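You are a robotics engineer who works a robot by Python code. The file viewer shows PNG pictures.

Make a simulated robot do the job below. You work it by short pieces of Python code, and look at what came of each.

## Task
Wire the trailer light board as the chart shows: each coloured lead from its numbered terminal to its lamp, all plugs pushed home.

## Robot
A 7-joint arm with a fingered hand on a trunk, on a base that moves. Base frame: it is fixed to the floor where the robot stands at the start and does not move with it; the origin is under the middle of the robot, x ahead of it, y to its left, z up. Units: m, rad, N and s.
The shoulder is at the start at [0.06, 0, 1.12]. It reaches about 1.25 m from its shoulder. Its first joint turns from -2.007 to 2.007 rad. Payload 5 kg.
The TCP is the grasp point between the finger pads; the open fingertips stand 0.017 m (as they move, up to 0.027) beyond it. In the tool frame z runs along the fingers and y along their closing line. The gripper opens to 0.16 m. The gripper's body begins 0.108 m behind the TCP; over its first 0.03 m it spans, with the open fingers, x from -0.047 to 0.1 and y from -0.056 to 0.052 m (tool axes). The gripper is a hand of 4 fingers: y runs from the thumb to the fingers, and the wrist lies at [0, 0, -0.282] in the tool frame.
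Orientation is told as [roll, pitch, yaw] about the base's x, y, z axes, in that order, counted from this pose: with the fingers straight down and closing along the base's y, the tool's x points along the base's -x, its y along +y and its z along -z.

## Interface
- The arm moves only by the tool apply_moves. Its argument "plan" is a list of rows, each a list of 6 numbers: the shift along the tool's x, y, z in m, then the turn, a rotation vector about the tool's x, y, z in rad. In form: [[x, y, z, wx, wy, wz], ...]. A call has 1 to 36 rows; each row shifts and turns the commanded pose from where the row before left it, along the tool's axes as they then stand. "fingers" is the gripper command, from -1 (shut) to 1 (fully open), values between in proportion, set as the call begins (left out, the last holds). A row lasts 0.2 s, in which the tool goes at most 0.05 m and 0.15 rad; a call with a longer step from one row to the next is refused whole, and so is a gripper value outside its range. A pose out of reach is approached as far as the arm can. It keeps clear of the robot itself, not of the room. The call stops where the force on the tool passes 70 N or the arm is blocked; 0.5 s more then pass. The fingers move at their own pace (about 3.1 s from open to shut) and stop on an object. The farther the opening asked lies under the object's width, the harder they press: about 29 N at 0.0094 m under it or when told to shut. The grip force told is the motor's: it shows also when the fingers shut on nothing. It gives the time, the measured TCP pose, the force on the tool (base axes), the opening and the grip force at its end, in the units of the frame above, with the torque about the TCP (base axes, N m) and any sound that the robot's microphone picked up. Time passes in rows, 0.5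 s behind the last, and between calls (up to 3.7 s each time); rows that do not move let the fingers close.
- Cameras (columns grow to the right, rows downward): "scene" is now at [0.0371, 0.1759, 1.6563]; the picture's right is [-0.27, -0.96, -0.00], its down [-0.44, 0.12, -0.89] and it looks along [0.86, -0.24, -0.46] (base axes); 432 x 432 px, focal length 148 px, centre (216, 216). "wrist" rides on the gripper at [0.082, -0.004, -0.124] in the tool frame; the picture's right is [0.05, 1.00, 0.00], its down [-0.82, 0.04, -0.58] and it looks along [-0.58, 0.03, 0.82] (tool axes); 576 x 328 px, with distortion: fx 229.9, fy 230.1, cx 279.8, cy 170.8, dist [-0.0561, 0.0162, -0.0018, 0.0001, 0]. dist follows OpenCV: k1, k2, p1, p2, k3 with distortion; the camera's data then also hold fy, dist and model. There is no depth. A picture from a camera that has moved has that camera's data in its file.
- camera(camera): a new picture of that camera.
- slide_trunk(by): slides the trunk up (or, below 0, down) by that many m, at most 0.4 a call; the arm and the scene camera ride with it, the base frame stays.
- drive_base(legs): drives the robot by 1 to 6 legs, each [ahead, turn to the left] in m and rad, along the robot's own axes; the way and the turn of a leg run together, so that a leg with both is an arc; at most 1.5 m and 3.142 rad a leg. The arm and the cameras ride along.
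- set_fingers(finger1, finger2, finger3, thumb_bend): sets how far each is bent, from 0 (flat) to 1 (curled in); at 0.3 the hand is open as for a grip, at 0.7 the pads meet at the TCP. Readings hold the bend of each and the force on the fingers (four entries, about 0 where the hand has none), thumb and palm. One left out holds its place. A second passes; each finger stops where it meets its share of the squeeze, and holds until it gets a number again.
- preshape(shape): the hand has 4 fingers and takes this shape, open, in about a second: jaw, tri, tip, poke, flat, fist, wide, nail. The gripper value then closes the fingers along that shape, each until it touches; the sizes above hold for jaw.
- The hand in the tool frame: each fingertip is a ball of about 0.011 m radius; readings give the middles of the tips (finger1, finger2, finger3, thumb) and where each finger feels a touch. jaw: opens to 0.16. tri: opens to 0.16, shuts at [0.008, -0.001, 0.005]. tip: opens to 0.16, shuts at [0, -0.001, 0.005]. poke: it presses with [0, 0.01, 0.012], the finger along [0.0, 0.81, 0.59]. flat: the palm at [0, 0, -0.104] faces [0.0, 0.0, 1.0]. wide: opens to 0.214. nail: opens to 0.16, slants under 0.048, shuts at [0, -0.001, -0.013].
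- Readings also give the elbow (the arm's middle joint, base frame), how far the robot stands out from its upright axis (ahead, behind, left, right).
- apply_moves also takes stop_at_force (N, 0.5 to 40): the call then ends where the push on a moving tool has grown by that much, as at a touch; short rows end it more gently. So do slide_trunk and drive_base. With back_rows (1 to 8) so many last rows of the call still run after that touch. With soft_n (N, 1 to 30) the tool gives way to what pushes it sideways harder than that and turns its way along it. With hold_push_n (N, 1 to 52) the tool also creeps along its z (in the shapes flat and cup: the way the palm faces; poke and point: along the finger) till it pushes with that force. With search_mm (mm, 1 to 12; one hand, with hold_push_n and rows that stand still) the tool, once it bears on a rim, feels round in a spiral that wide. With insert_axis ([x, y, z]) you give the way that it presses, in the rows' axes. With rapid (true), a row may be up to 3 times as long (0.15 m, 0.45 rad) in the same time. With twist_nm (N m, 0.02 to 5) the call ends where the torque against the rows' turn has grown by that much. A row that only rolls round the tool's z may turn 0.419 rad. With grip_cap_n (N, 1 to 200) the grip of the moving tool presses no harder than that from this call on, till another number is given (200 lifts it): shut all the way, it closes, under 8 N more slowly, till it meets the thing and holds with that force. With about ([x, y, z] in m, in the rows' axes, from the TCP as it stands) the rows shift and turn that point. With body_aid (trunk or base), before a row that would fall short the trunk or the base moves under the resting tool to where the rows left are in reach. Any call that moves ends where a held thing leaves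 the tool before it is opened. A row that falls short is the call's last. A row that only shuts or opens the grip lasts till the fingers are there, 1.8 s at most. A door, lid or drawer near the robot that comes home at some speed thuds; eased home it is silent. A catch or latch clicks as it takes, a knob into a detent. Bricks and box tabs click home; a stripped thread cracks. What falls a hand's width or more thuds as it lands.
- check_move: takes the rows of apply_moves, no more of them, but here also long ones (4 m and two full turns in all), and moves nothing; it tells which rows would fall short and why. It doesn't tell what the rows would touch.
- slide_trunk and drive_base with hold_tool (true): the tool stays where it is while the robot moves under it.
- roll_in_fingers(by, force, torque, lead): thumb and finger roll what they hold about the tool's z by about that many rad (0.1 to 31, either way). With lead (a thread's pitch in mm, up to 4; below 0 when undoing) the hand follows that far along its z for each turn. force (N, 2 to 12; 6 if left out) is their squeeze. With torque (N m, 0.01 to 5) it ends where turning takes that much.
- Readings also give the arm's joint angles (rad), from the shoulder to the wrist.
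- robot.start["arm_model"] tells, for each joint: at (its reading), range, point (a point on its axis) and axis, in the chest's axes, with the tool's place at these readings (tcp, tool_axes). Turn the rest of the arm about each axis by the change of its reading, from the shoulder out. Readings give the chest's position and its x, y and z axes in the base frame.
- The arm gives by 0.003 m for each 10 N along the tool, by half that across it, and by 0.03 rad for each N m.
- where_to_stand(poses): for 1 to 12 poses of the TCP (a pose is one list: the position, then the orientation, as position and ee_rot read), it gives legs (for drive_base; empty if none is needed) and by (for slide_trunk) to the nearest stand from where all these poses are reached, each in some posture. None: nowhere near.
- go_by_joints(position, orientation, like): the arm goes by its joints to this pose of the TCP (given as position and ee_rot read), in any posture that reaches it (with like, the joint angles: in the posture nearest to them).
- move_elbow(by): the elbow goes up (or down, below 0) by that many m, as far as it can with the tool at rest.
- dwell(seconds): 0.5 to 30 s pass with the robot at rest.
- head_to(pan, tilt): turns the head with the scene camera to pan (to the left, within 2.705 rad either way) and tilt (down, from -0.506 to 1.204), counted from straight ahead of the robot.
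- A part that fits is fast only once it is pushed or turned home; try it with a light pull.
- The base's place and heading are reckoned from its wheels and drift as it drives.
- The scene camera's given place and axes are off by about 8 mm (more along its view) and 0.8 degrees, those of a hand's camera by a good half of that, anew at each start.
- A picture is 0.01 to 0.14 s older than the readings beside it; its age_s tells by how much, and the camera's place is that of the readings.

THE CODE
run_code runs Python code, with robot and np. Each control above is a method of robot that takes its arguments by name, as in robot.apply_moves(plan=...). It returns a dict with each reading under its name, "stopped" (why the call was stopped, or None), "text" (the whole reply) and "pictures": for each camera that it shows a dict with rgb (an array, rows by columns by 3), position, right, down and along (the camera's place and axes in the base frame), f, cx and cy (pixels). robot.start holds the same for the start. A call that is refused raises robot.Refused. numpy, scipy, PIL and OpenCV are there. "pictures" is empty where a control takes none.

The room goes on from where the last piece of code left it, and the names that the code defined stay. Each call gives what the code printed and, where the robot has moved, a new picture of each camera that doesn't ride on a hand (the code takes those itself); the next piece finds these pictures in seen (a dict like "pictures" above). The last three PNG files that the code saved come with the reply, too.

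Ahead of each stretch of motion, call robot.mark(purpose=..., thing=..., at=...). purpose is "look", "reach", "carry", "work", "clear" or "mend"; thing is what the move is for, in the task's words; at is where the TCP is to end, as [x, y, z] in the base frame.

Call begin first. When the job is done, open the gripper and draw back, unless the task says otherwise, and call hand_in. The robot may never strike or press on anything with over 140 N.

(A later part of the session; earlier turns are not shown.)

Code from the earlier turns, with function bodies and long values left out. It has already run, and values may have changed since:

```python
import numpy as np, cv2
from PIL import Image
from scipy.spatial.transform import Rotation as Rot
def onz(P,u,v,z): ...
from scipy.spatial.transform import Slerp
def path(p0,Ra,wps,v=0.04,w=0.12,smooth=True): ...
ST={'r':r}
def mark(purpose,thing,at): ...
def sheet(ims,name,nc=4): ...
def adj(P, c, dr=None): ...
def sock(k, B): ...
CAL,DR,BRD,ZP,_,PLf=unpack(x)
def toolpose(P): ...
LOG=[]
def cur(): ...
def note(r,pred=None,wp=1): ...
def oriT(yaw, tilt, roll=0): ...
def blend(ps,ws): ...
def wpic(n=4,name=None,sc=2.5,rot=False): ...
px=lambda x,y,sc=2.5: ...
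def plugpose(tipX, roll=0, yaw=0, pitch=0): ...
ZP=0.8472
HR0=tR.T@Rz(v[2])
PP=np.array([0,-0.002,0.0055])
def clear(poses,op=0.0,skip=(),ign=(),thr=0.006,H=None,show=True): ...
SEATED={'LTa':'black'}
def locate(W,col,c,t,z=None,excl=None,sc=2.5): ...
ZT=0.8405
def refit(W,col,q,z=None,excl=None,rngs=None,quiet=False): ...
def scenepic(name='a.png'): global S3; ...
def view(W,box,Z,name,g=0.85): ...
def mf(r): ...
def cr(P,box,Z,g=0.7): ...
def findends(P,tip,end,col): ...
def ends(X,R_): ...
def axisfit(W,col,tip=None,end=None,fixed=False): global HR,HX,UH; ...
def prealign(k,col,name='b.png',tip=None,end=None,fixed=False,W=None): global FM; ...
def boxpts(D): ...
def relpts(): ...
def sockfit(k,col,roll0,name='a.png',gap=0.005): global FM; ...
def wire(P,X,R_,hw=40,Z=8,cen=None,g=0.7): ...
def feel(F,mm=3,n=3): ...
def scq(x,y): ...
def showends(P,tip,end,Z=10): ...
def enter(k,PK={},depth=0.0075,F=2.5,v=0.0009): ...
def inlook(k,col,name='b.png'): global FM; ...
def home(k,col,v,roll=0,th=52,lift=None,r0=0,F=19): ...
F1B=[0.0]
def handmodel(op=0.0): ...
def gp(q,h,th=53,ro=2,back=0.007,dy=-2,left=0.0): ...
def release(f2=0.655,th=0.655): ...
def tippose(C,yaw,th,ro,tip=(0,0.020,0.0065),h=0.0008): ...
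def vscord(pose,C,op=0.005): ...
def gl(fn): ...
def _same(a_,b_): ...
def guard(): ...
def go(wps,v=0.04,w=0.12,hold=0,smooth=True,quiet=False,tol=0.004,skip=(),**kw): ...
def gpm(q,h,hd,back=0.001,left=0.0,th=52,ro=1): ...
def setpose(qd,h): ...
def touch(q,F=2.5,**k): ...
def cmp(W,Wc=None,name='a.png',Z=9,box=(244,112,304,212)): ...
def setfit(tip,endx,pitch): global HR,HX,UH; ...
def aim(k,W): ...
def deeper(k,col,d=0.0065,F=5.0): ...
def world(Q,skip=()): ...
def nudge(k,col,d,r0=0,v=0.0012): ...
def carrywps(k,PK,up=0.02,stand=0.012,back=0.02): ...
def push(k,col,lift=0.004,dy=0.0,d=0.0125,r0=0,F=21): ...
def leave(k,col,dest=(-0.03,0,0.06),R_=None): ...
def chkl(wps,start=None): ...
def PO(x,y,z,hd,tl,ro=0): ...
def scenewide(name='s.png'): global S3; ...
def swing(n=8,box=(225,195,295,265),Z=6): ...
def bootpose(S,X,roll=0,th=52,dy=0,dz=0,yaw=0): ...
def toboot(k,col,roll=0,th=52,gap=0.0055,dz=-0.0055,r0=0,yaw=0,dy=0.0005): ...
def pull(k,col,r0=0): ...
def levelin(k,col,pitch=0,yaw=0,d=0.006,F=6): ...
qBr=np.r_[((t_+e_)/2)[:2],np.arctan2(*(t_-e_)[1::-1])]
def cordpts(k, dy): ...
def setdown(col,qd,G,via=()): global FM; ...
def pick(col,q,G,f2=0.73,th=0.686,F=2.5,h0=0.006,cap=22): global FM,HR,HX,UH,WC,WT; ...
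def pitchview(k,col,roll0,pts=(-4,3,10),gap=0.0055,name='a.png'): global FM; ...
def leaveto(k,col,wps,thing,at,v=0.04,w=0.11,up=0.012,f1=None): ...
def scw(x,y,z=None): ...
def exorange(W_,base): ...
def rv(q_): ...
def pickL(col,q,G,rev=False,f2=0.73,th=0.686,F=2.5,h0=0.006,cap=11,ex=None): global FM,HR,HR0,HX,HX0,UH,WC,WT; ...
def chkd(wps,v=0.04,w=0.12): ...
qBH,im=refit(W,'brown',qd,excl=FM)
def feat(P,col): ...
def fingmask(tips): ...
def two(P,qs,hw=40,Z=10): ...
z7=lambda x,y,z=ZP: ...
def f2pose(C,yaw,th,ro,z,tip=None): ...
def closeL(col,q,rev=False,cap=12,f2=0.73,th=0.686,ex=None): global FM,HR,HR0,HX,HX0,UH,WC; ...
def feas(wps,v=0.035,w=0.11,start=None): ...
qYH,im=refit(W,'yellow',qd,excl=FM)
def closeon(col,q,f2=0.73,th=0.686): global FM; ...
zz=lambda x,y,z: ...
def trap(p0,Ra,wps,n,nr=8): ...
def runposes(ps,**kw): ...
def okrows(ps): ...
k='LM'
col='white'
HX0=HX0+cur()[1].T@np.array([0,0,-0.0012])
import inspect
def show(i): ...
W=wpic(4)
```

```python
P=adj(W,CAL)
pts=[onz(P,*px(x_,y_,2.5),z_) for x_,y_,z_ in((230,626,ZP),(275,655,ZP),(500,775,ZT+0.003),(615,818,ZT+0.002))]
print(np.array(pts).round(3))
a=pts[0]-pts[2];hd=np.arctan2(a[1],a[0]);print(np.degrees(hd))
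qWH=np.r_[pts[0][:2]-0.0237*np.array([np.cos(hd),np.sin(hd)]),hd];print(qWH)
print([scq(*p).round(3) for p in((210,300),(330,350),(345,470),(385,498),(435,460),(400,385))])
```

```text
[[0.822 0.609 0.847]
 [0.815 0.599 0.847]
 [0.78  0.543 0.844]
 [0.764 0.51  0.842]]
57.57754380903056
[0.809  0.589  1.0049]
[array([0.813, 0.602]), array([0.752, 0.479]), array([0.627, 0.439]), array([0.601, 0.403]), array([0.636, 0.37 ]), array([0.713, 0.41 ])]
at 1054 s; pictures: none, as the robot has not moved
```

```python
G=dict(th=52,ro=2,dy=-6,back=0.007)
for fb in(0,0.3,0.42,0.5,0.55):
    F1B[0]=fb
    for dy_ in(-6,-14):
        G['dy']=dy_;P_=gp(qWH,0.0,**G)
        print(fb,dy_,end=' ');clear([P_],0.007);print('    ',vscord(P_,cordpts('LM',-0.018)),vscord(P_,cordpts('LTu',-0.01)))
F1B[0]=0
for r_,_,_ in LOG:
    if r_['bend'][0]>0.05 and 'f1s' not in globals():f1s=[]
    if r_['bend'][0]>0.05:f1s.append((r_['t'],r_['bend'][0],tuple(r_['fingertips'][0])))
print(sorted(set((b,c) for a,b,c in f1s)))
```

```text
0 -6 clearance mm {'f1/board': (-10.4, 0), 'f1/plugs': (-12.1, 0), 'f2/table': (0.3, 0), 'f3/table': (5.8, 0), 'th/table': (0.0, 0)}
     {'f1': 2.7, 'f2': 0.2, 'f3': 2.3} {'f1': 48.8, 'f2': 56.8, 'f3': 45.1}
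0 -14 clearance mm {'f1/board': (1.7, 0), 'f1/plugs': (0.2, 0), 'f2/table': (0.3, 0), 'f3/table': (5.8, 0), 'th/table': (0.0, 0)}
     {'f1': 6.7, 'f2': 4.5, 'f3': 9.2} {'f1': 38.5, 'f2': 61.0, 'f3': 55.6}
0.3 -6 clearance mm {'f1/board': (5.2, 0), 'f1/plugs': (-10.9, 0), 'f2/table': (0.3, 0), 'f3/table': (5.8, 0), 'th/table': (0.0, 0)}
     {'f1': -5.4, 'f2': 0.2, 'f3': 2.3} {'f1': 51.9, 'f2': 56.8, 'f3': 45.1}
0.3 -14 clearance mm {'f1/plugs': (-13.8, 0), 'f2/table': (0.3, 0), 'f3/table': (5.8, 0), 'th/table': (0.0, 0)}
     {'f1': -10.8, 'f2': 4.5, 'f3': 9.2} {'f1': 45.7, 'f2': 61.0, 'f3': 55.6}
0.42 -6 clearance mm {'f1/plugs': (-4.2, 0), 'f2/table': (0.3, 0), 'f3/table': (5.8, 0), 'th/table': (0.0, 0)}
     {'f1': 0.4, 'f2': 0.2, 'f3': 2.3} {'f1': 60.2, 'f2': 56.8, 'f3': 45.1}
0.42 -14 clearance mm {'f1/plugs': (-7.4, 0), 'f2/table': (0.3, 0), 'f3/table': (5.8, 0), 'th/table': (0.0, 0)}
     {'f1': -2.9, 'f2': 4.5, 'f3': 9.2} {'f1': 55.7, 'f2': 61.0, 'f3': 55.6}
0.5 -6 clearance mm {'f1/plugs': (1.2, 0), 'f2/table': (0.3, 0), 'f3/table': (5.8, 0), 'th/table': (0.0, 0)}
     {'f1': 6.5, 'f2': 0.2, 'f3': 2.3} {'f1': 65.6, 'f2': 56.8, 'f3': 45.1}
0.5 -14 clearance mm {'f1/plugs': (2.5, 0), 'f2/table': (0.3, 0), 'f3/table': (5.8, 0), 'th/table': (0.0, 0)}
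     {'f1': 5.0, 'f2': 4.5, 'f3': 9.2} {'f1': 62.2, 'f2': 61.0, 'f3': 55.6}
0.55 -6 clearance mm {'f1/plugs': (5.8, 0), 'f2/table': (0.3, 0), 'f3/table': (5.8, 0), 'th/table': (0.0, 0)}
     {'f1': 10.2, 'f2': 0.2, 'f3': 2.3} {'f1': 68.6, 'f2': 56.8, 'f3': 45.1}
0.55 -14 clearance mm {'f2/table': (0.3, 0), 'f3/table': (5.8, 0), 'th/table': (0.0, 0)}
     {'f1': 10.1, 'f2': 4.5, 'f3': 9.2} {'f1': 66.4, 'f2': 61.0, 'f3': 55.6}
[(0.11, (0.0298, 0.1149, -0.0073)), (0.14, (0.0297, 0.1106, -0.0043)), (0.18, (0.0298, 0.1074, -0.0054)), (0.18, (0.0308, 0.1049, -0.0005)), (0.2, (0.0303, 0.1015, 0.0031)), (0.22, (0.0292, 0.0984, 0.0048)), (0.25, (0.0298, 0.0937, 0.0069)), (0.27, (0.0298, 0.0932, 0.007)), (0.28, (0.0296, 0.094, -0.0006)), (0.28, (0.0301, 0.094, 0.0059)), (0.29, (0.03, 0.0925, -0.0009)), (0.3, (0.0301, 0.0925, -0.0011)), (0.31, (0.0303, 0.0876, 0.0058)), (0.35, (0.03, 0.0789, 0.0094)), (0.39, (0.0303, 0.0703, 0.0128)), (0.42, (0.0294, 0.0649, 0.0101)), (0.42, (0.031, 0.0634, 0.0136)), (0.48, (0.0296, 0.0531, 0.0088)), (0.49, (0.0299, 0.0522, 0.0103)), (0.5, (0.0298, 0.0511, 0.006)), (0.5, (0.0301, 0.05, 0.0067)), (0.52, (0.029, 0.0468, 0.0062)), (0.52, (0.0299, 0.047, 0.0063)), (0.62, (0.0302, 0.0276, 0.0061)), (0.8, (0.0299, -0.0001, -0.0188)), (0.92, (0.0306, -0.0264, -0.0335)), (1.0, (0.0303, -0.0249, -0.0518))]
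at 1054 s; pictures: none, as the robot has not moved
```

```python
G=dict(th=52,ro=2,dy=-14,back=0.006)
pa,Ra_=cur();hov=gp(qWH,0.065,**G)
mid=(np.array([0.815,0.535,0.936]),oriT(5,52,-8))
w1=[(pa+[-0.006,0.001,0.012],Ra_),(pa+[-0.024,0.002,0.032],Ra_),mid]
ok=True
for fb in(0,0.3,0.42,0.55):
    F1B[0]=fb;c=clear(path(*mid,[hov],0.01,0.05),0.007);ok&=c>0.004
F1B[0]=0;print(ok,feas(w1+[hov]))
if ok:
    mark('clear','white lead plug in LEFT MARKER socket',mid[0]);r=release(0.65,0.65)
    go(w1,v=0.02,w=0.1,tol=0.008,skip=('LM',),quiet=True,grip_cap_n=12)
    mark('reach','free plug of the white lead',gp(qWH,0,**G)[0])
    r=robot.set_fingers(finger1=0.55);note(r,cur(),3);F1B[0]=0.55
    r=go([hov],v=0.02,w=0.1);print(r['bend'])
    FM=fingmask(r['fingertips']);W=wpic(4);view(W,(0,0,576,328),2.5,'a.png')
```

```text
clearance mm {'f1/board': (1.1, 15), 'f1/lamp': (-4.7, 15)}
clearance mm {'f1/lamp': (-1.7, 15)}
clearance mm {}
clearance mm {}
False (True, 13, 'every row is in reach')
at 1054 s; pictures: scene
```

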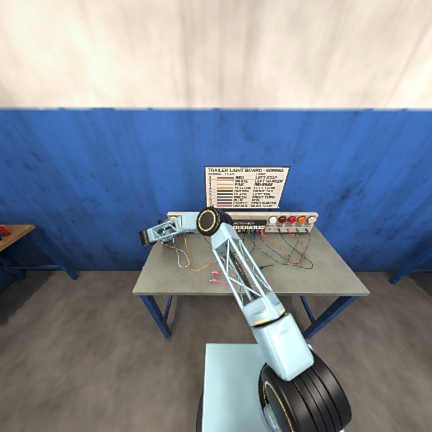

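```python
prev=None
for r_,_,_ in LOG:
    if prev is not None and abs(r_['bend'][0]-prev['bend'][0])>0.03:print(prev['t'],prev['bend'][0],'->',r_['t'],r_['bend'][0],end=' ; ')
    prev=r_
print()
for h_,bk in((0.05,0.006),(0.045,0.012),(0.055,0.02)):
    hov=gp(qWH,h_,**dict(G,back=bk));o_=[]
    for fb in(0,0.3,0.42,0.55):
        F1B[0]=fb;o_.append(round(clear(path(*mid,[hov],0.01,0.05),0.007,show=False)*1000,1))
    print(h_,bk,o_)
F1B[0]=0
```

```text
53.2 0.02 -> 55.5 0.14 ; 55.5 0.14 -> 56.5 0.01 ; 94.6 0.0 -> 103.0 0.28 ; 103.0 0.28 -> 104.3 0.39 ; 106.3 0.42 -> 114.7 0.92 ; 120.7 0.92 -> 122.5 1.0 ; 138.2 1.0 -> 139.5 0.8 ; 139.5 0.8 -> 143.0 0.18 ; 143.0 0.18 -> 144.8 0.0 ; 341.0 0.0 -> 342.2 0.18 ; 342.2 0.18 -> 345.8 0.49 ; 345.8 0.49 -> 347.0 0.62 ; 361.0 0.62 -> 362.3 0.48 ; 362.3 0.48 -> 366.2 0.11 ; 366.2 0.11 -> 367.5 0.02 ; 713.3 0.0 -> 714.5 0.31 ; 714.5 0.31 -> 717.9 0.5 ; 739.7 0.5 -> 744.3 0.3 ; 744.3 0.3 -> 747.8 0.0 ; 747.8 0.0 -> 748.8 0.2 ; 751.4 0.25 -> 753.7 0.35 ; 753.7 0.35 -> 755.0 0.42 ; 775.2 0.42 -> 776.3 0.5 ; 776.3 0.5 -> 777.8 0.28 ; 777.8 0.28 -> 782.2 0.0 ; 807.0 0.0 -> 808.3 0.27 ; 808.3 0.27 -> 811.8 0.52 ; 840.9 0.52 -> 842.3 0.29 ; 842.3 0.29 -> 844.6 0.05 ; 844.6 0.05 -> 845.5 0.01 ; 
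0.05 0.006 [np.float64(0.2), np.float64(9.0), np.float64(15.6), np.float64(23.7)]
0.045 0.012 [np.float64(2.7), np.float64(8.0), np.float64(19.3), np.float64(23.9)]
0.055 0.02 [np.float64(0.1), np.float64(12.0), np.float64(18.2), np.float64(23.9)]
at 1054 s; pictures: none, as the robot has not moved
```

```python
hov=gp(qWH,0.048,**dict(G,back=0.016))
mark('clear','white lead plug in LEFT MARKER socket',mid[0]);r=release(0.65,0.65)
go(w1,v=0.02,w=0.1,tol=0.008,skip=('LM',),quiet=True,grip_cap_n=12)
mark('reach','free plug of the white lead',gp(qWH,0,**G)[0])
r=robot.set_fingers(finger1=0.55);note(r,cur(),3);F1B[0]=0.3;print(r['bend'])
r=go([hov],v=0.012,w=0.07);print(r['bend'])
FM=fingmask(r['fingertips']);W=wpic(4);view(W,(0,0,576,328),2.5,'a.png')
```

```text
[0.21, 0.65, 1.0, 0.66]
t 1060.9 p [0.7989 0.5708 0.9066] F [-0.3  0.8  0.2] gap 0.0738 grip 0.0 ff [0.1, 0.1, 0.1, 0.1, 0.1, 0.0] q [0.002, 1.103, 0.967, 1.698, 0.791, -0.497, 0.098] stop None ["joints allow a turn about the tool's z of: [3.142, -6.283]", 'stops so far: 1, the hardest at 83 N']
  est [0.7991 0.571  0.9058] err [ 0.0001 -0.0001  0.0013] 0.0057
[0.45, 0.65, 1.0, 0.66]
at 1061 s; pictures: scene, a.png
```

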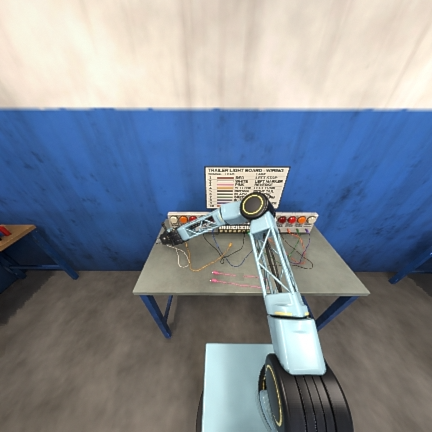

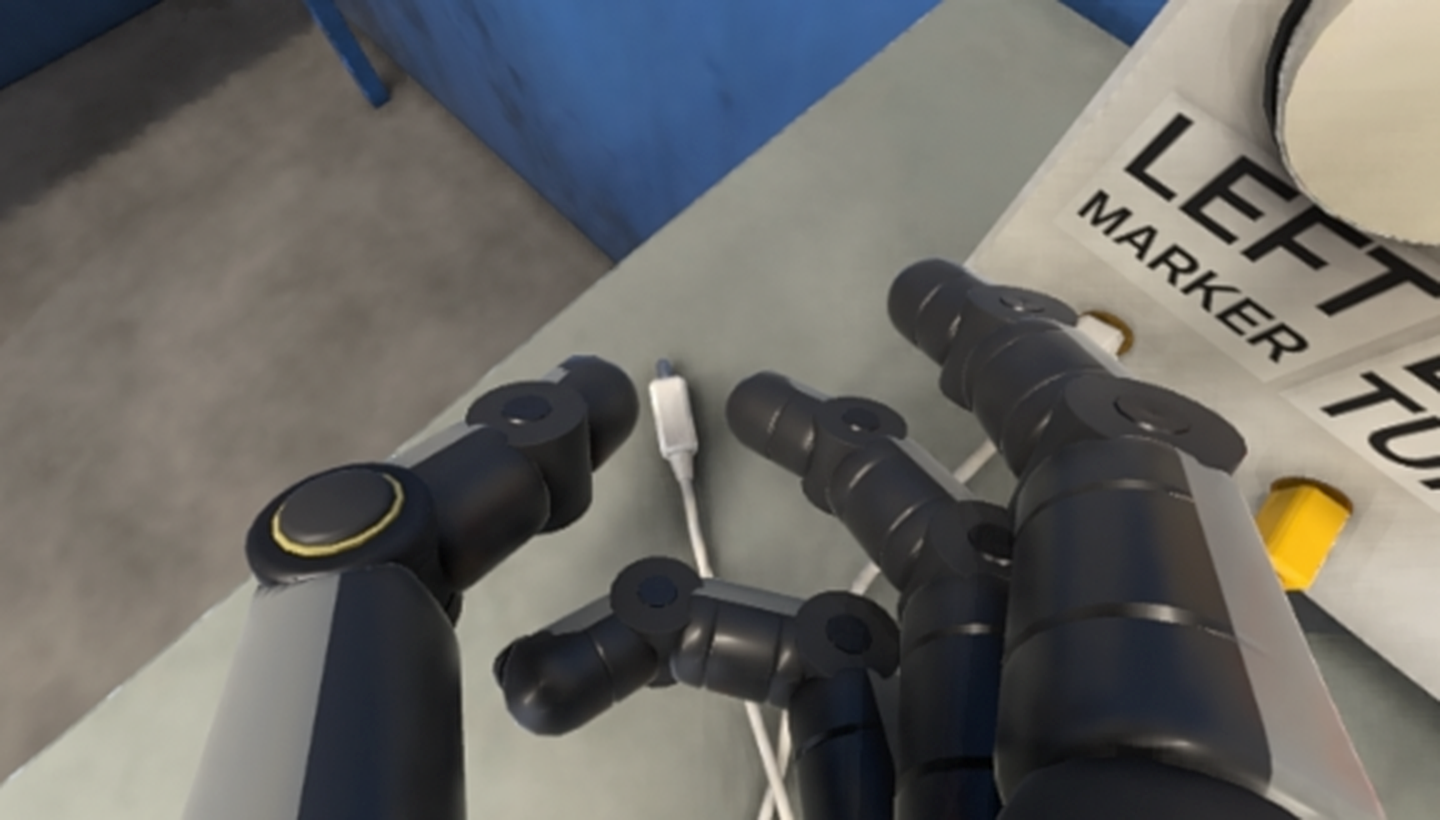

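```python
q,im=locate(W,'white',(673,415),(663,362),excl=FM);print(q,np.degrees(q[2]));ST['est']=blend([cur(),toolpose(W)],[1,1])
sheet([im,cr(W,(285,270,335,328),10,0.8)],'a.png')
F1B[0]=0.5
G=dict(th=52,ro=2,dy=-8,back=0.006);P_=gp(q,0,**G);clear([P_],0.007);print(vscord(P_,cordpts('LM',-0.018)))
wps=[PO(0.795,0.572,0.905,46,52,2),PO(0.735,0.47,0.95,18,52,0),PO(0.725,0.30,0.945,-18,52,0),PO(0.775,0.175,0.885,-14,52,2),PO(0.787,0.172,0.858,-14,52,2)]
print(feas(wps));clear(path(*cur(),wps),0.004)
```

```text
white [0.8107 0.5924] 56.1 rms 0.19 dil -0.07
[0.8107 0.5924 0.9786] 56.06909096909864
clearance mm {'f1/plugs': (3.3, 0), 'f2/table': (0.3, 0), 'f3/table': (5.8, 0), 'th/table': (0.0, 0)}
{'f1': 8.4, 'f2': 3.5, 'f3': 7.4}
(True, 18, 'every row is in reach')
clearance mm {'f2/table': (1.1, 16), 'th/table': (0.6, 16)}
at 1061 s; pictures: scene, a.png
```

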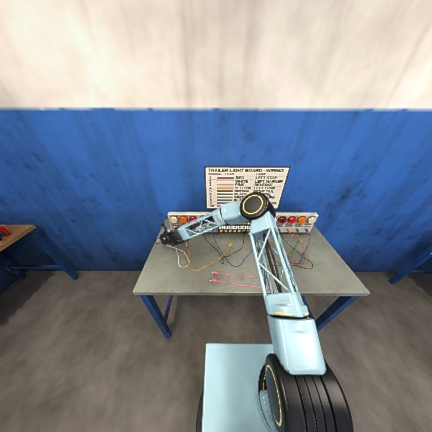

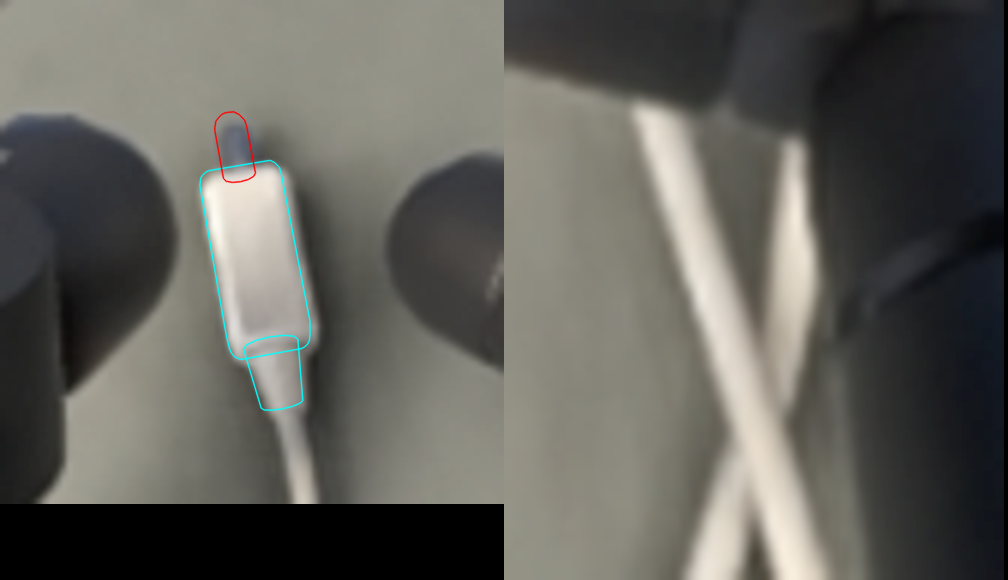

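```python
q,r=pickL('white',q,G,h0=0.006,cap=12);print(r['bend'],HX0,np.degrees(Rot.from_matrix(HR0).as_euler('xyz')))
```

```text
white [0.8102 0.5905] 56.0 rms 0.14 dil -0.18
pinch: ahead, left, above table mm [-4.5  0.1 18.8] hand yaw -8.0
touch 14.1 [0.0, 0.0, 0.0, 0.1, 0.8, 0.0] [-0.1 -0.5  0.6]
touch2 14.1 [0.0, 0.0, 0.0, 0.0, 1.1, 0.0] [0. 0. 1.]
too high, not closed
[0.55, 0.65, 1.0, 0.66] [-0.0014  0.0004  0.016 ] [177.5054 -51.8111   0.5843]
at 1066 s; pictures: scene, a.png
```

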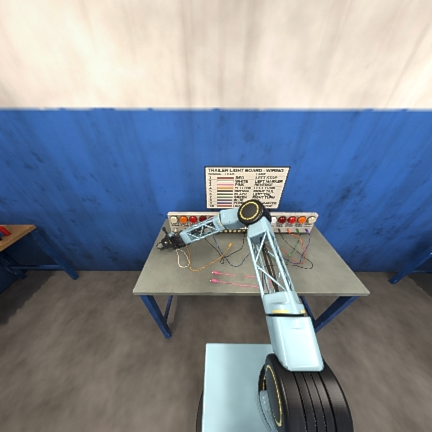

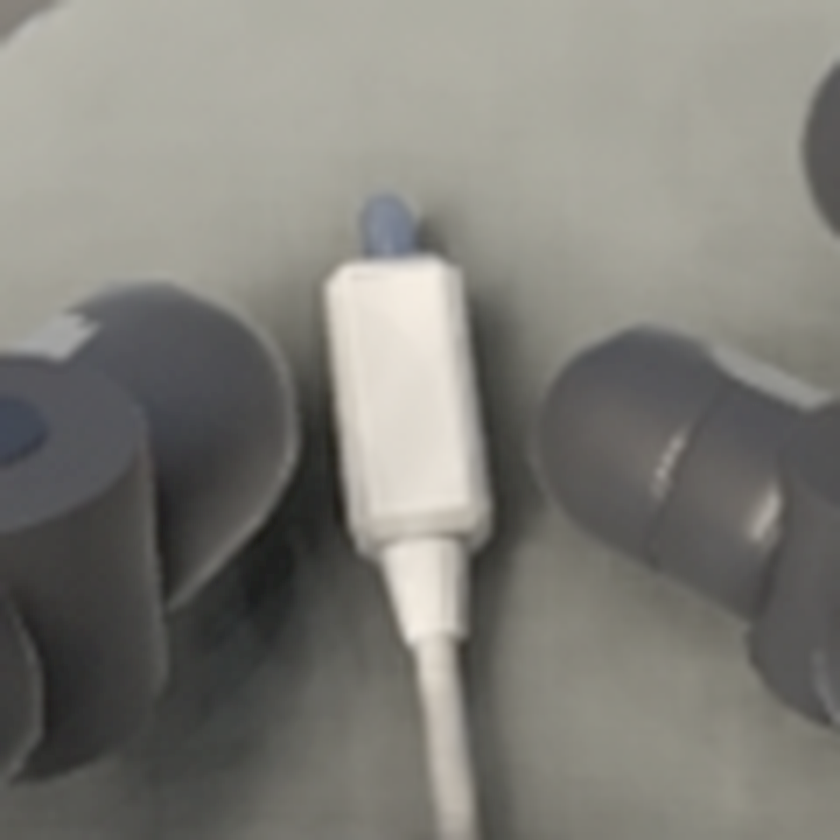

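```python
print(r['fingertips'],[l for l in r['text'].split('\n') if l.startswith('touch')])
q,r=closeL('white',q,cap=12);print(HX0,np.degrees(Rot.from_matrix(HR0).as_euler('xyz')))
```

```text
[[0.0305, 0.0411, 0.0075], [0.0002, 0.0201, 0.0052], [-0.0295, -0.0262, -0.0535], [0.0002, -0.0239, 0.0061]] ['touch: [-, -, -, [-0.0084, -0.0284, 0.0195]]']
t 1067.2 p [0.8037 0.5812 0.858 ] F [-0.4  0.8  1. ] gap 0.0496 grip 4.2 ff [0.0, 4.1, 0.1, 0.0, 4.1, 0.0] q [-0.005, 1.194, 0.946, 1.642, 0.7, -0.426, 0.077] stop None ['mean force: [-0.26, -0.06, 1.09]', 'touch: [-, [-0.0014, 0.0078, 0.0051], -, [-0.0003, -0.0052, 0.007]]', 'stops so far: 1, the hardest at 83 N']
   [[0.0305, 0.0411, 0.0075], [-0.0001, 0.016, 0.0062], [-0.0295, -0.0262, -0.0535], [0.0005, -0.0165, 0.005]] [0.55, 0.67, 1.0, 0.69]
white [0.8114 0.5915] 56.1 rms 0.22 dil -0.31
pinch: ahead, left, above table mm [-6.6  1.9 14.2] hand yaw -8.2
[-0.0009 -0.0008  0.0148] [-171.7579  -51.6232  -13.2727]
at 1067 s; pictures: scene, a.png
```

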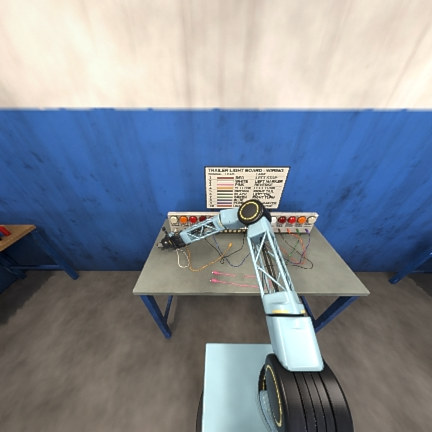

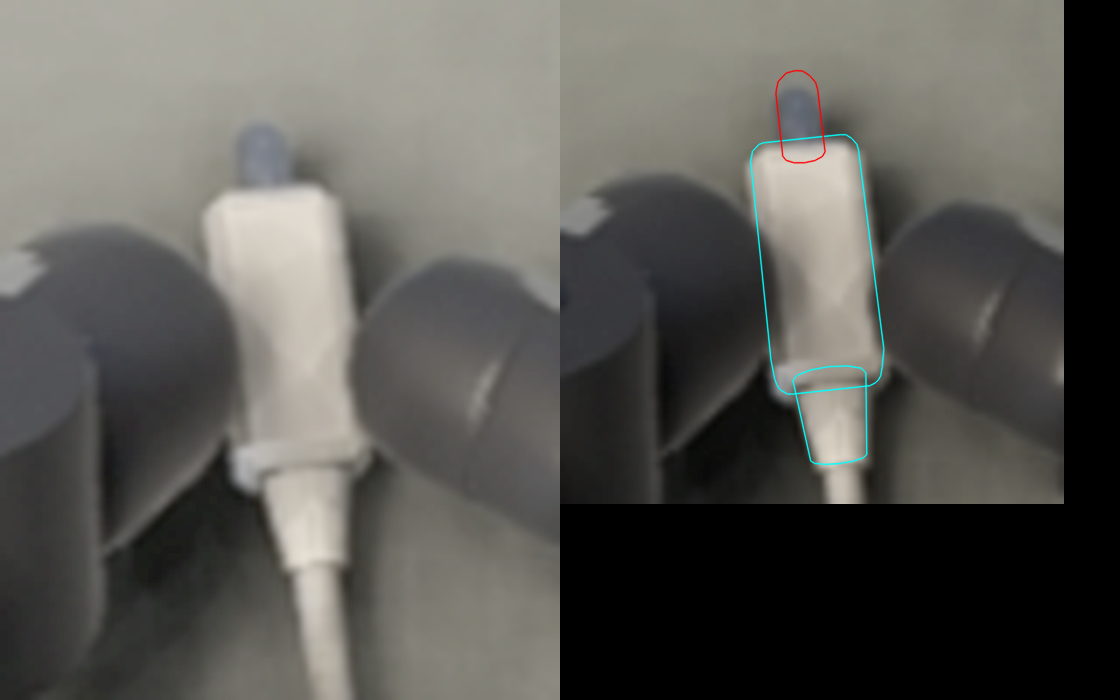

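```python
qd=np.array([0.795,0.172,np.radians(-12)]);F1B[0]=0.55
mark('carry','free plug of the white lead',setpose(qd,0)[0])
p_,R_=cur()
wps=[(p_+[-0.002,-0.002,0.016],R_),PO(0.785,0.565,0.905,42,52,2),PO(0.735,0.47,0.935,14,52,0),PO(0.725,0.30,0.925,-22,52,1),setpose(qd+[-0.008,0.003,0],0.025),setpose(qd,0.006)]
ok=feas(wps,0.034,0.11);print(ok)
r=go(wps,v=0.034,w=0.11);print(r['fingertips'])
if min(r['finger forces'][1],r['finger forces'][4])>1.5:
    r=go([setpose(qd,-0.005)],v=0.0018,smooth=False,stop_at_force=2,quiet=True,grip_cap_n=22);print(r['stopped'],r['finger forces'],round(((cur()[0]+cur()[1]@PP)[2]-ZT)*1000,1))
    r=release(0.652,0.652);print(r['bend'])
W=wpic(4);view(W,(0,0,576,328),2.5,'a.png')
```

```text
(True, 19, 'every row is in reach')
t 1071.5 p [0.7864 0.1748 0.8614] F [-0.3  0.8  1.4] gap 0.0501 grip 2.8 ff [0.0, 3.4, 0.0, 0.0, 3.4, 0.0] q [0.255, 1.014, 0.895, 2.086, 0.932, -1.264, 0.834] stop None ['touch: [-, [-0.0009, 0.0075, 0.0066], -, [-0.0005, -0.0061, 0.0079]]', "joints allow a turn about the tool's z of: [2.793, -6.283]", 'stops so far: 1, the hardest at 83 N']
  est [0.7856 0.1748 0.8622] err [ 0.0023  0.0001 -0.0016] 0.0061
[[0.0305, 0.0411, 0.0075], [0.0002, 0.0154, 0.0058], [-0.0295, -0.0262, -0.0535], [0.0005, -0.0174, 0.0051]]
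stopped in row 5: the force on the tool changed by as much as was asked; the commanded pose now lies on the row's line, as far along as the tool got [0.1, 4.3, 0.1, 0.1, 4.3, 0.0] 14.1
[0.34, 0.65, 1.0, 0.65]
at 1074 s; pictures: scene, a.png
```

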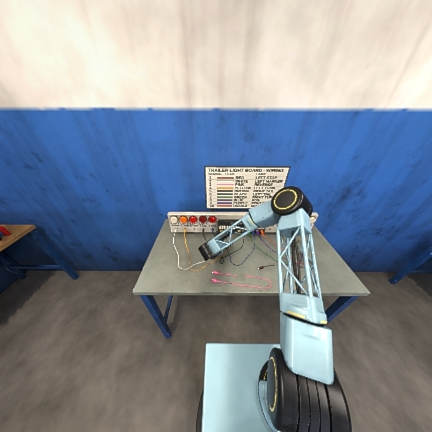

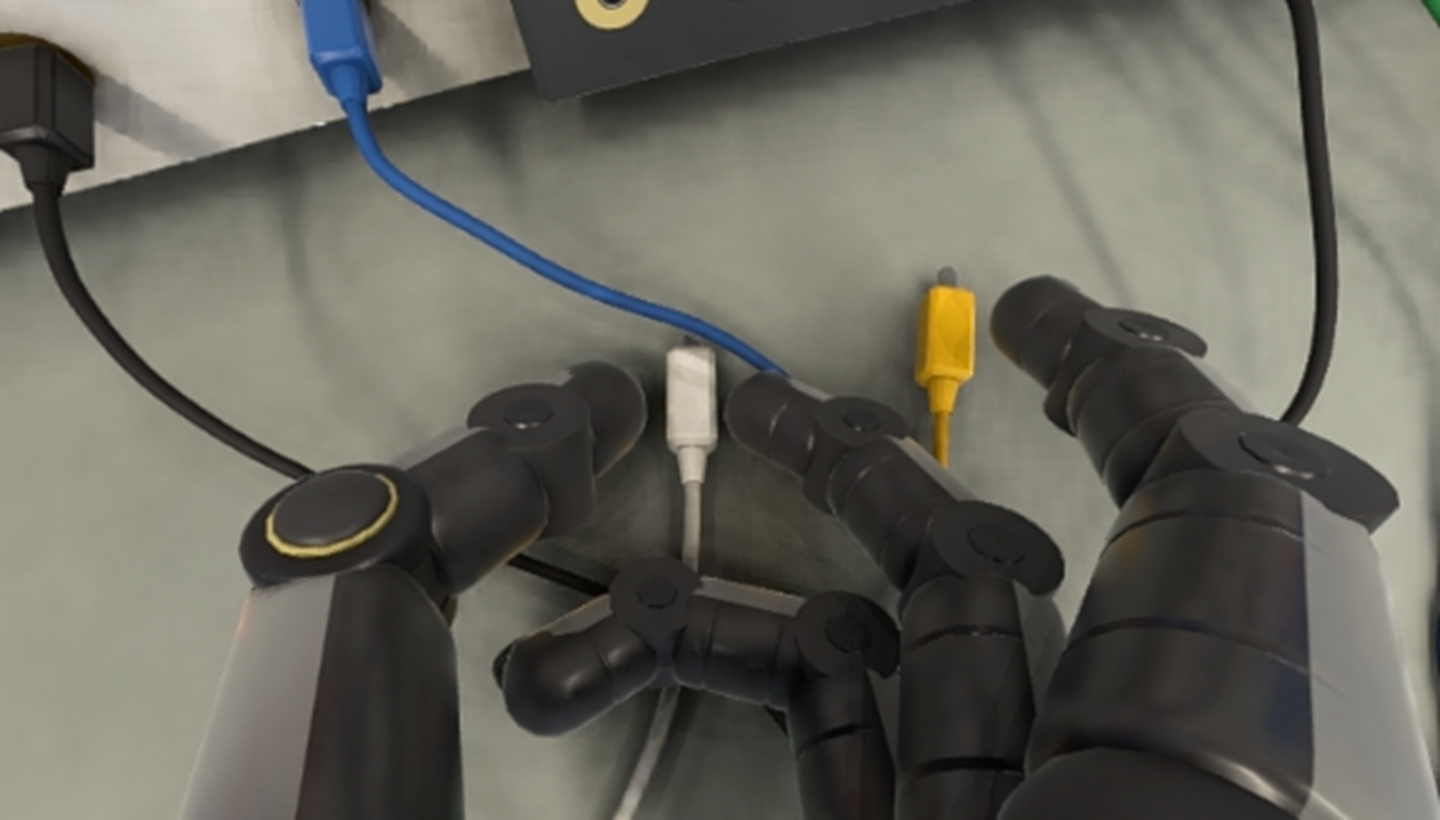

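```python
FM=fingmask(r['fingertips']);qWH,im=refit(W,'white',qd+[0,0,-0.1],excl=FM);qYH,im=refit(W,'yellow',qYH,excl=FM)
scenepic('s.png');print(qBH,qBr)
```

```text
white [0.7952 0.1725] -17.3 rms 0.16 dil -0.14
yellow [0.7899 0.0964] -28.9 rms 0.11 dil -0.17
[ 0.6006 -0.081   1.5928] [0.7612 0.0188 0.7428]
at 1074 s; pictures: s.png
```

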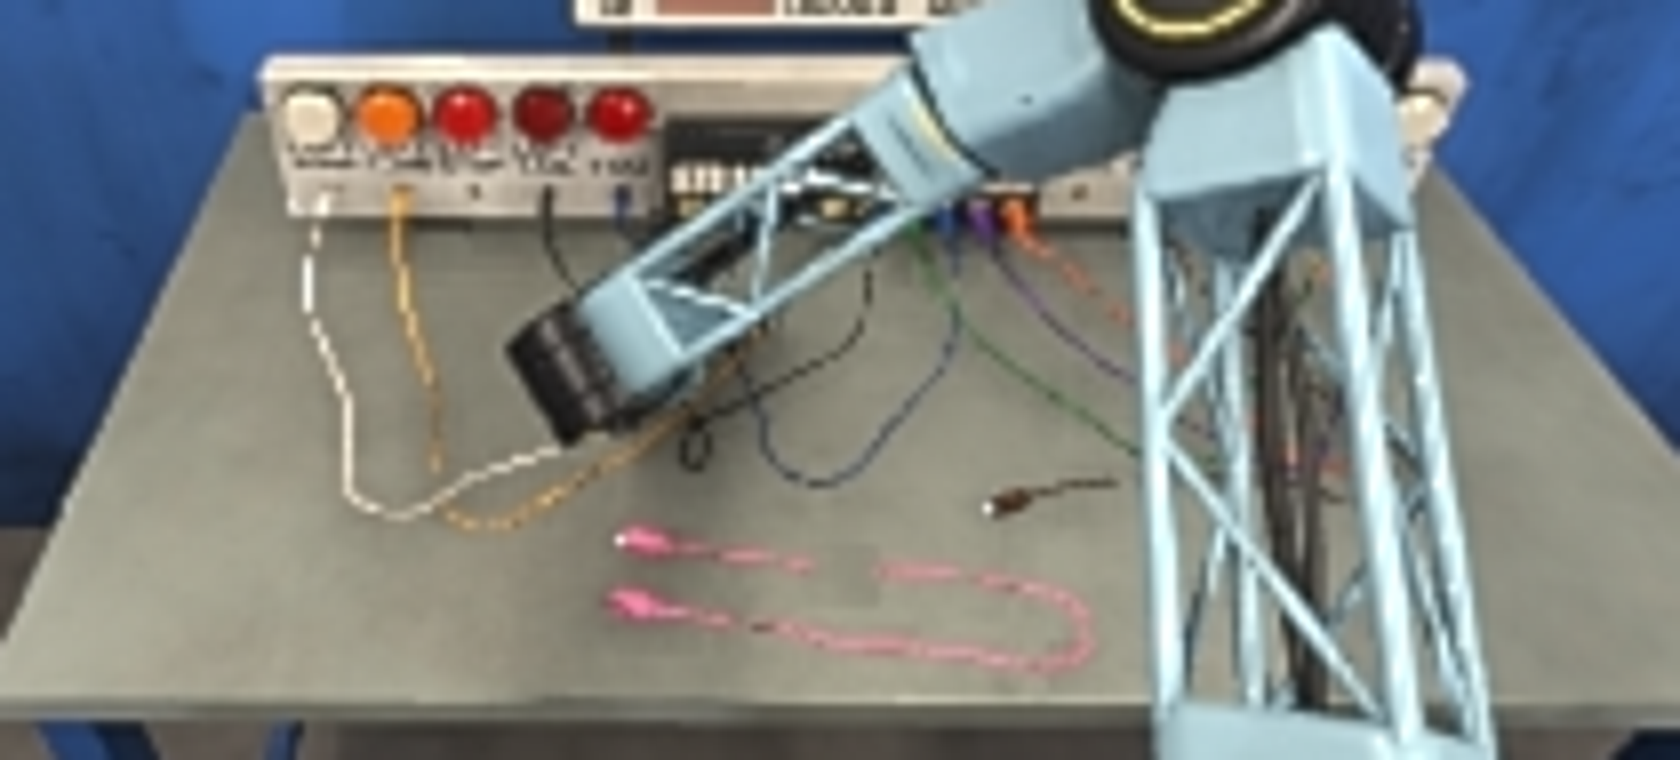

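```python
a,b,c=scq(1012,500),scq(988,509),scq(1055,488);print(a,b,c,np.degrees(np.arctan2(*(b-c)[::-1])))
qBH=np.r_[a,np.arctan2(*(b-c)[::-1])]
G=dict(th=52,ro=2,dy=-10,back=0.006);F1B[0]=0
hov=gp(qBH,0.06,**G);p_,R_=cur()
w1=[(p_+[-0.003,0.001,0.02],R_),PO(0.76,0.15,0.92,-8,52,2),PO(0.68,0.03,0.935,48,50,0),hov]
w2=[gp(qBH,0.0,**G),gp(qBH,0.03,**G),PO(0.68,-0.03,0.91,55,52,0),PO(0.765,0.033,0.87,0,52,2)]
print(feas(w1,0.035,0.125));print(feas(w1+w2,0.05,0.145));clear(path(*cur(),w1),0.007)
```

```text
[ 0.5979 -0.0822] [ 0.5899 -0.0618] [ 0.6087 -0.1186] 108.30426658798551
(True, 20, 'every row is in reach')
(True, 31, 'every row is in reach')
clearance mm {}
at 1074 s; pictures: scene
```

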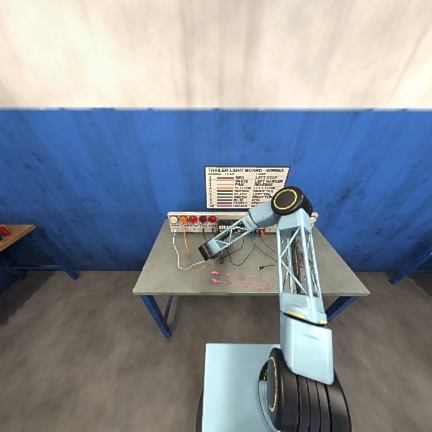

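```python
mark('reach','free plug of the brown lead',gp(qBH,0,**G)[0])
r=go(w1,v=0.035,w=0.12);print(r['bend'])
FM=fingmask(r['fingertips']);W=wpic(4);view(W,(0,0,576,328),2.5,'a.png')
```

```text
t 1078.7 p [ 0.6011 -0.0933  0.9171] F [-0.4 -0.2  0.8] gap 0.139 grip 0.2 ff [0.1, 0.0, 0.0, 0.0, 0.0, 0.0] q [1.332, 1.257, 1.248, 1.868, -0.351, 1.127, -0.126] stop None ["joints allow a turn about the tool's z of: [4.189, -2.967]", 'stops so far: 1, the hardest at 83 N']
  est [ 0.6022 -0.093   0.9169] err [-0.0014 -0.0014 -0.0002] 0.0083
[0.0, 0.65, 1.0, 0.65]
at 1079 s; pictures: scene, a.png
```

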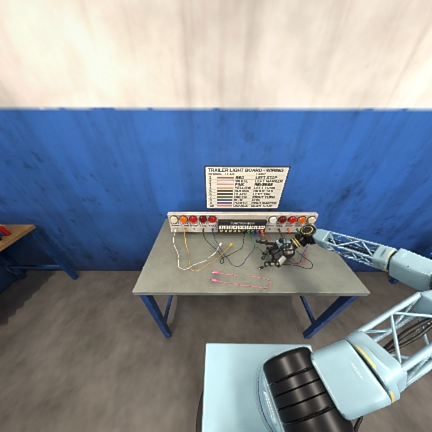

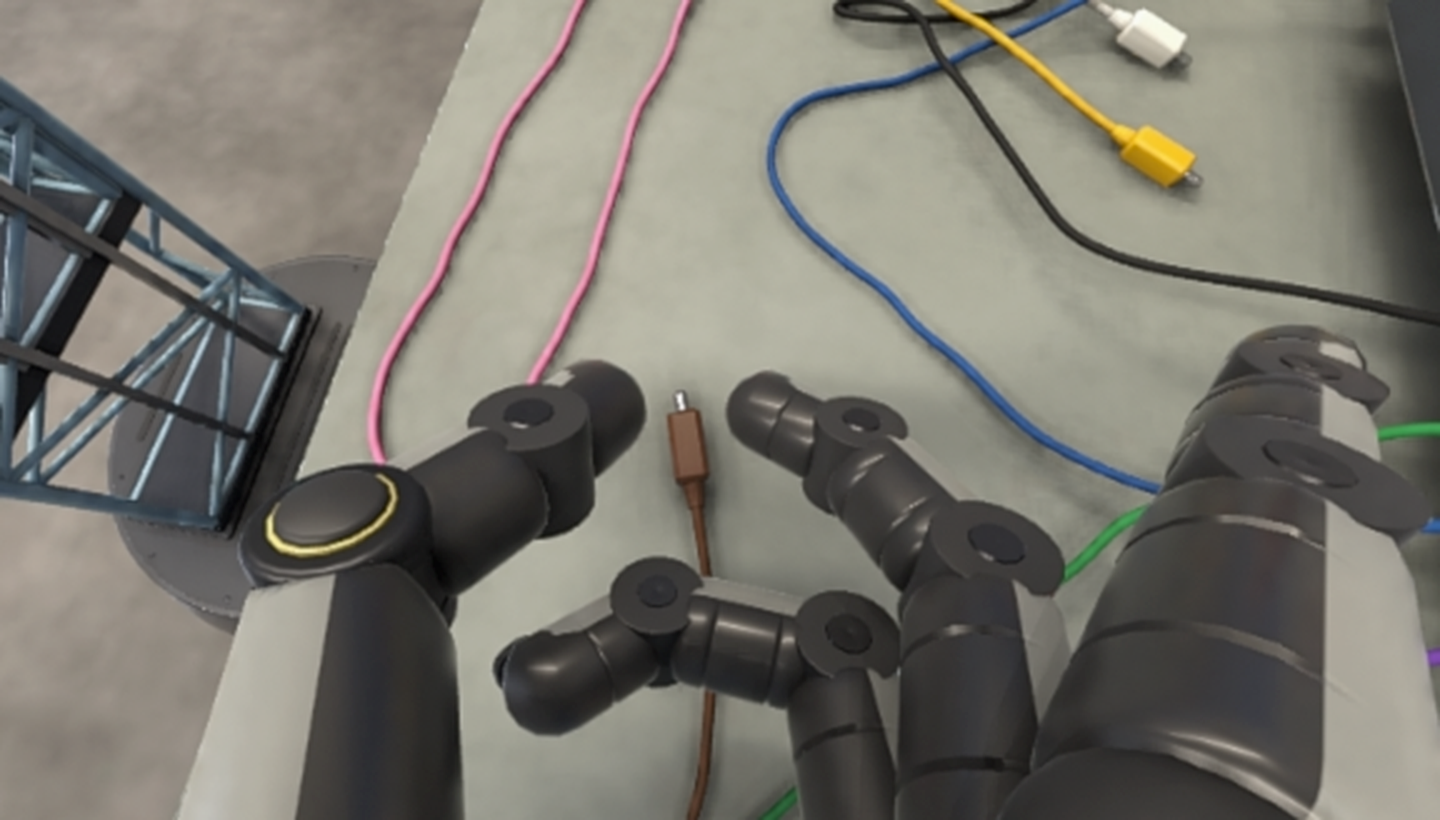

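```python
k,col='5','brown';PK=dict(roll=-16,pitch=1)
q,im=locate(W,col,(688,445),(680,392),excl=FM);ST['est']=blend([cur(),toolpose(W)],[1,1])
G=dict(th=53,ro=2,dy=-5,back=0.007)
q,r=pick(col,q,G,h0=0.006)
```

```text
brown [ 0.5996 -0.0815] 108.4 rms 0.13 dil 0.08
brown [ 0.5992 -0.0813] 108.1 rms 0.13 dil 0.41
pinch: ahead, left, above table mm [-7.6  0.  18.6] hand yaw -4.8
touch 12.5 [0.1, 1.6, 0.1, 0.1, 0.1, 0.1] [ 0.4 -0.9  2.7]
t 1083.5 p [ 0.6047 -0.0912  0.8562] F [-0.9 -0.4  0.2] gap 0.1302 grip 6.4 ff [0.1, 6.6, 0.1, 0.1, 6.9, 0.1] q [1.26, 1.337, 1.168, 1.799, -0.396, 1.164, -0.211] stop None ['mean force: [0.03, -0.23, 1.79]', 'touch: [-, [-0.0007, 0.009, 0.0055], -, [-0.0016, -0.0051, 0.0062]]', 'stops so far: 1, the hardest at 83 N']
   [[0.0296, 0.1273, -0.0167], [-0.0001, 0.0171, 0.0065], [-0.0295, -0.0262, -0.0535], [0.0, -0.0148, 0.0037]] [0.0, 0.67, 1.0, 0.69]
pinch: ahead, left, above table mm [-6.2  3.7 12.4] hand yaw -5.2
brown [ 0.6034 -0.0801] 108.5 rms 0.11 dil 0.31
ends [274.9 128.1] [279.5 192. ] len 64.01 slide,side [-0.5  0.1] yaw,pitch [ 0.4 -1.9]
at 1084 s; pictures: scene, a.png
```

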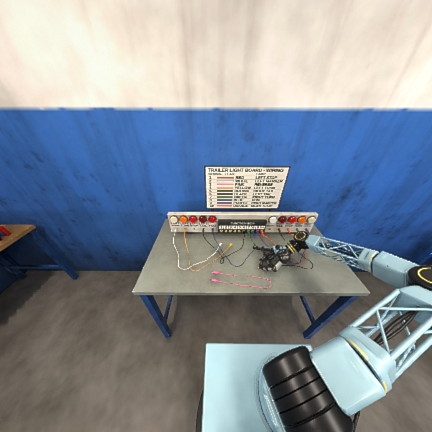

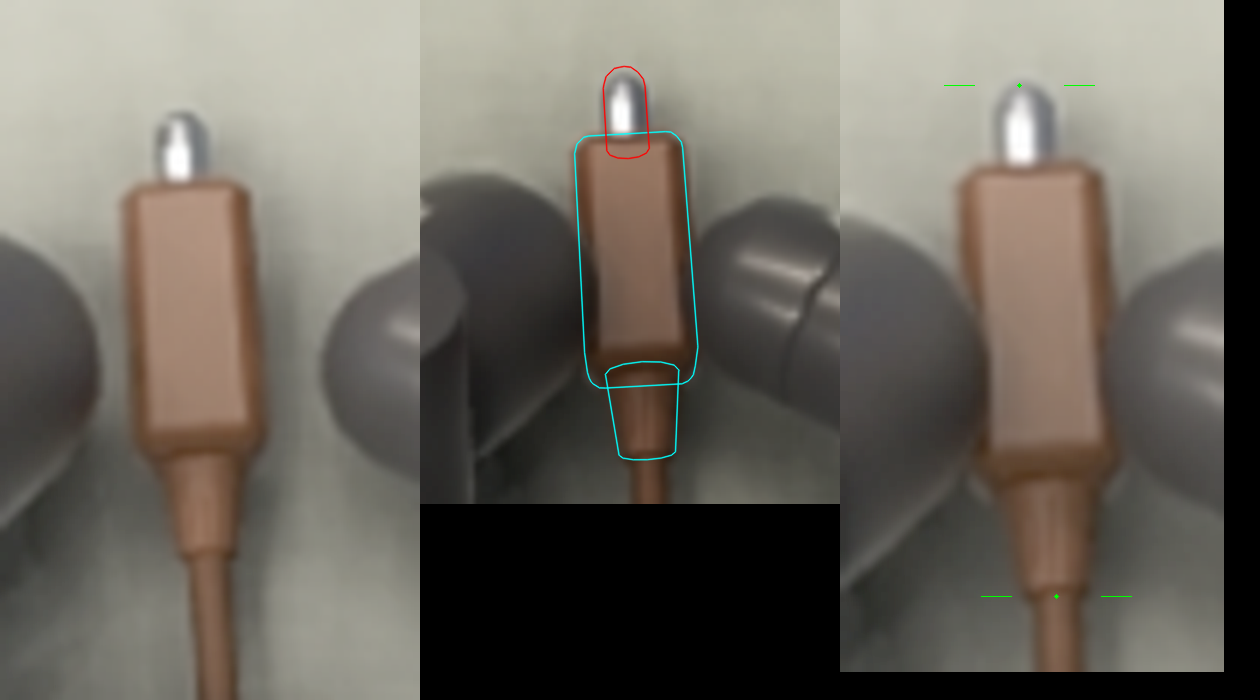

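```python
S=sock(k,BRD);Pst=plugpose(S-[0.014,0,0],**PK);p_,R_=cur()
sl=Slerp([0,1],Rot.from_matrix([R_,Pst[1]]))
wps=[(p_+[0.001,0.003,0.016],R_),(np.array([0.65,-0.04,0.905]),sl(0.33).as_matrix()),(np.array([0.745,0.012,0.915]),sl(0.75).as_matrix()),(Pst[0]+[-0.03,0,0.006],Pst[1])]
print(feas(wps+[Pst],0.024,0.125))
mark('carry','brown lead plug to terminal 5',Pst[0])
ps=path(p_,R_,wps,0.024,0.125)+path(*wps[-1],[Pst],0.012,0.1,smooth=False);clear(ps,0.0)
r=runposes(ps)
W=prealign(k,col);cmp(W)
```

```text
(True, 20, 'every row is in reach')
clearance mm {}
t 1088.3 p [0.8382 0.0297 0.9045] F [ 0.5  0.5 -0.6] gap 0.1299 grip 6.5 ff [0.0, 6.7, 0.0, 0.0, 6.5, 0.0] q [0.513, 0.911, 0.834, 2.138, 0.654, -1.065, 0.497] stop None ['touch: [-, [-0.0012, 0.0083, 0.0051], -, [0.0004, -0.004, 0.0051]]', "joints allow a turn about the tool's z of: [3.142, -6.283]", 'stops so far: 1, the hardest at 83 N']
ends [273.5 128.2] [280.8 191.6] len 63.87 slide,side [-0.5 -0. ] yaw,pitch [ 2.7 -2.2]
reg ['1', '2', '3', '4', '5'] res 0.08 shift mm [-0.3  0.3 -0.4]
tip-socket mm [-13.2   0.1  -1. ] yaw,pitch [ 2.2 -0.1] tilt 58.1
at 1088 s; pictures: scene, b.png, a.png
```

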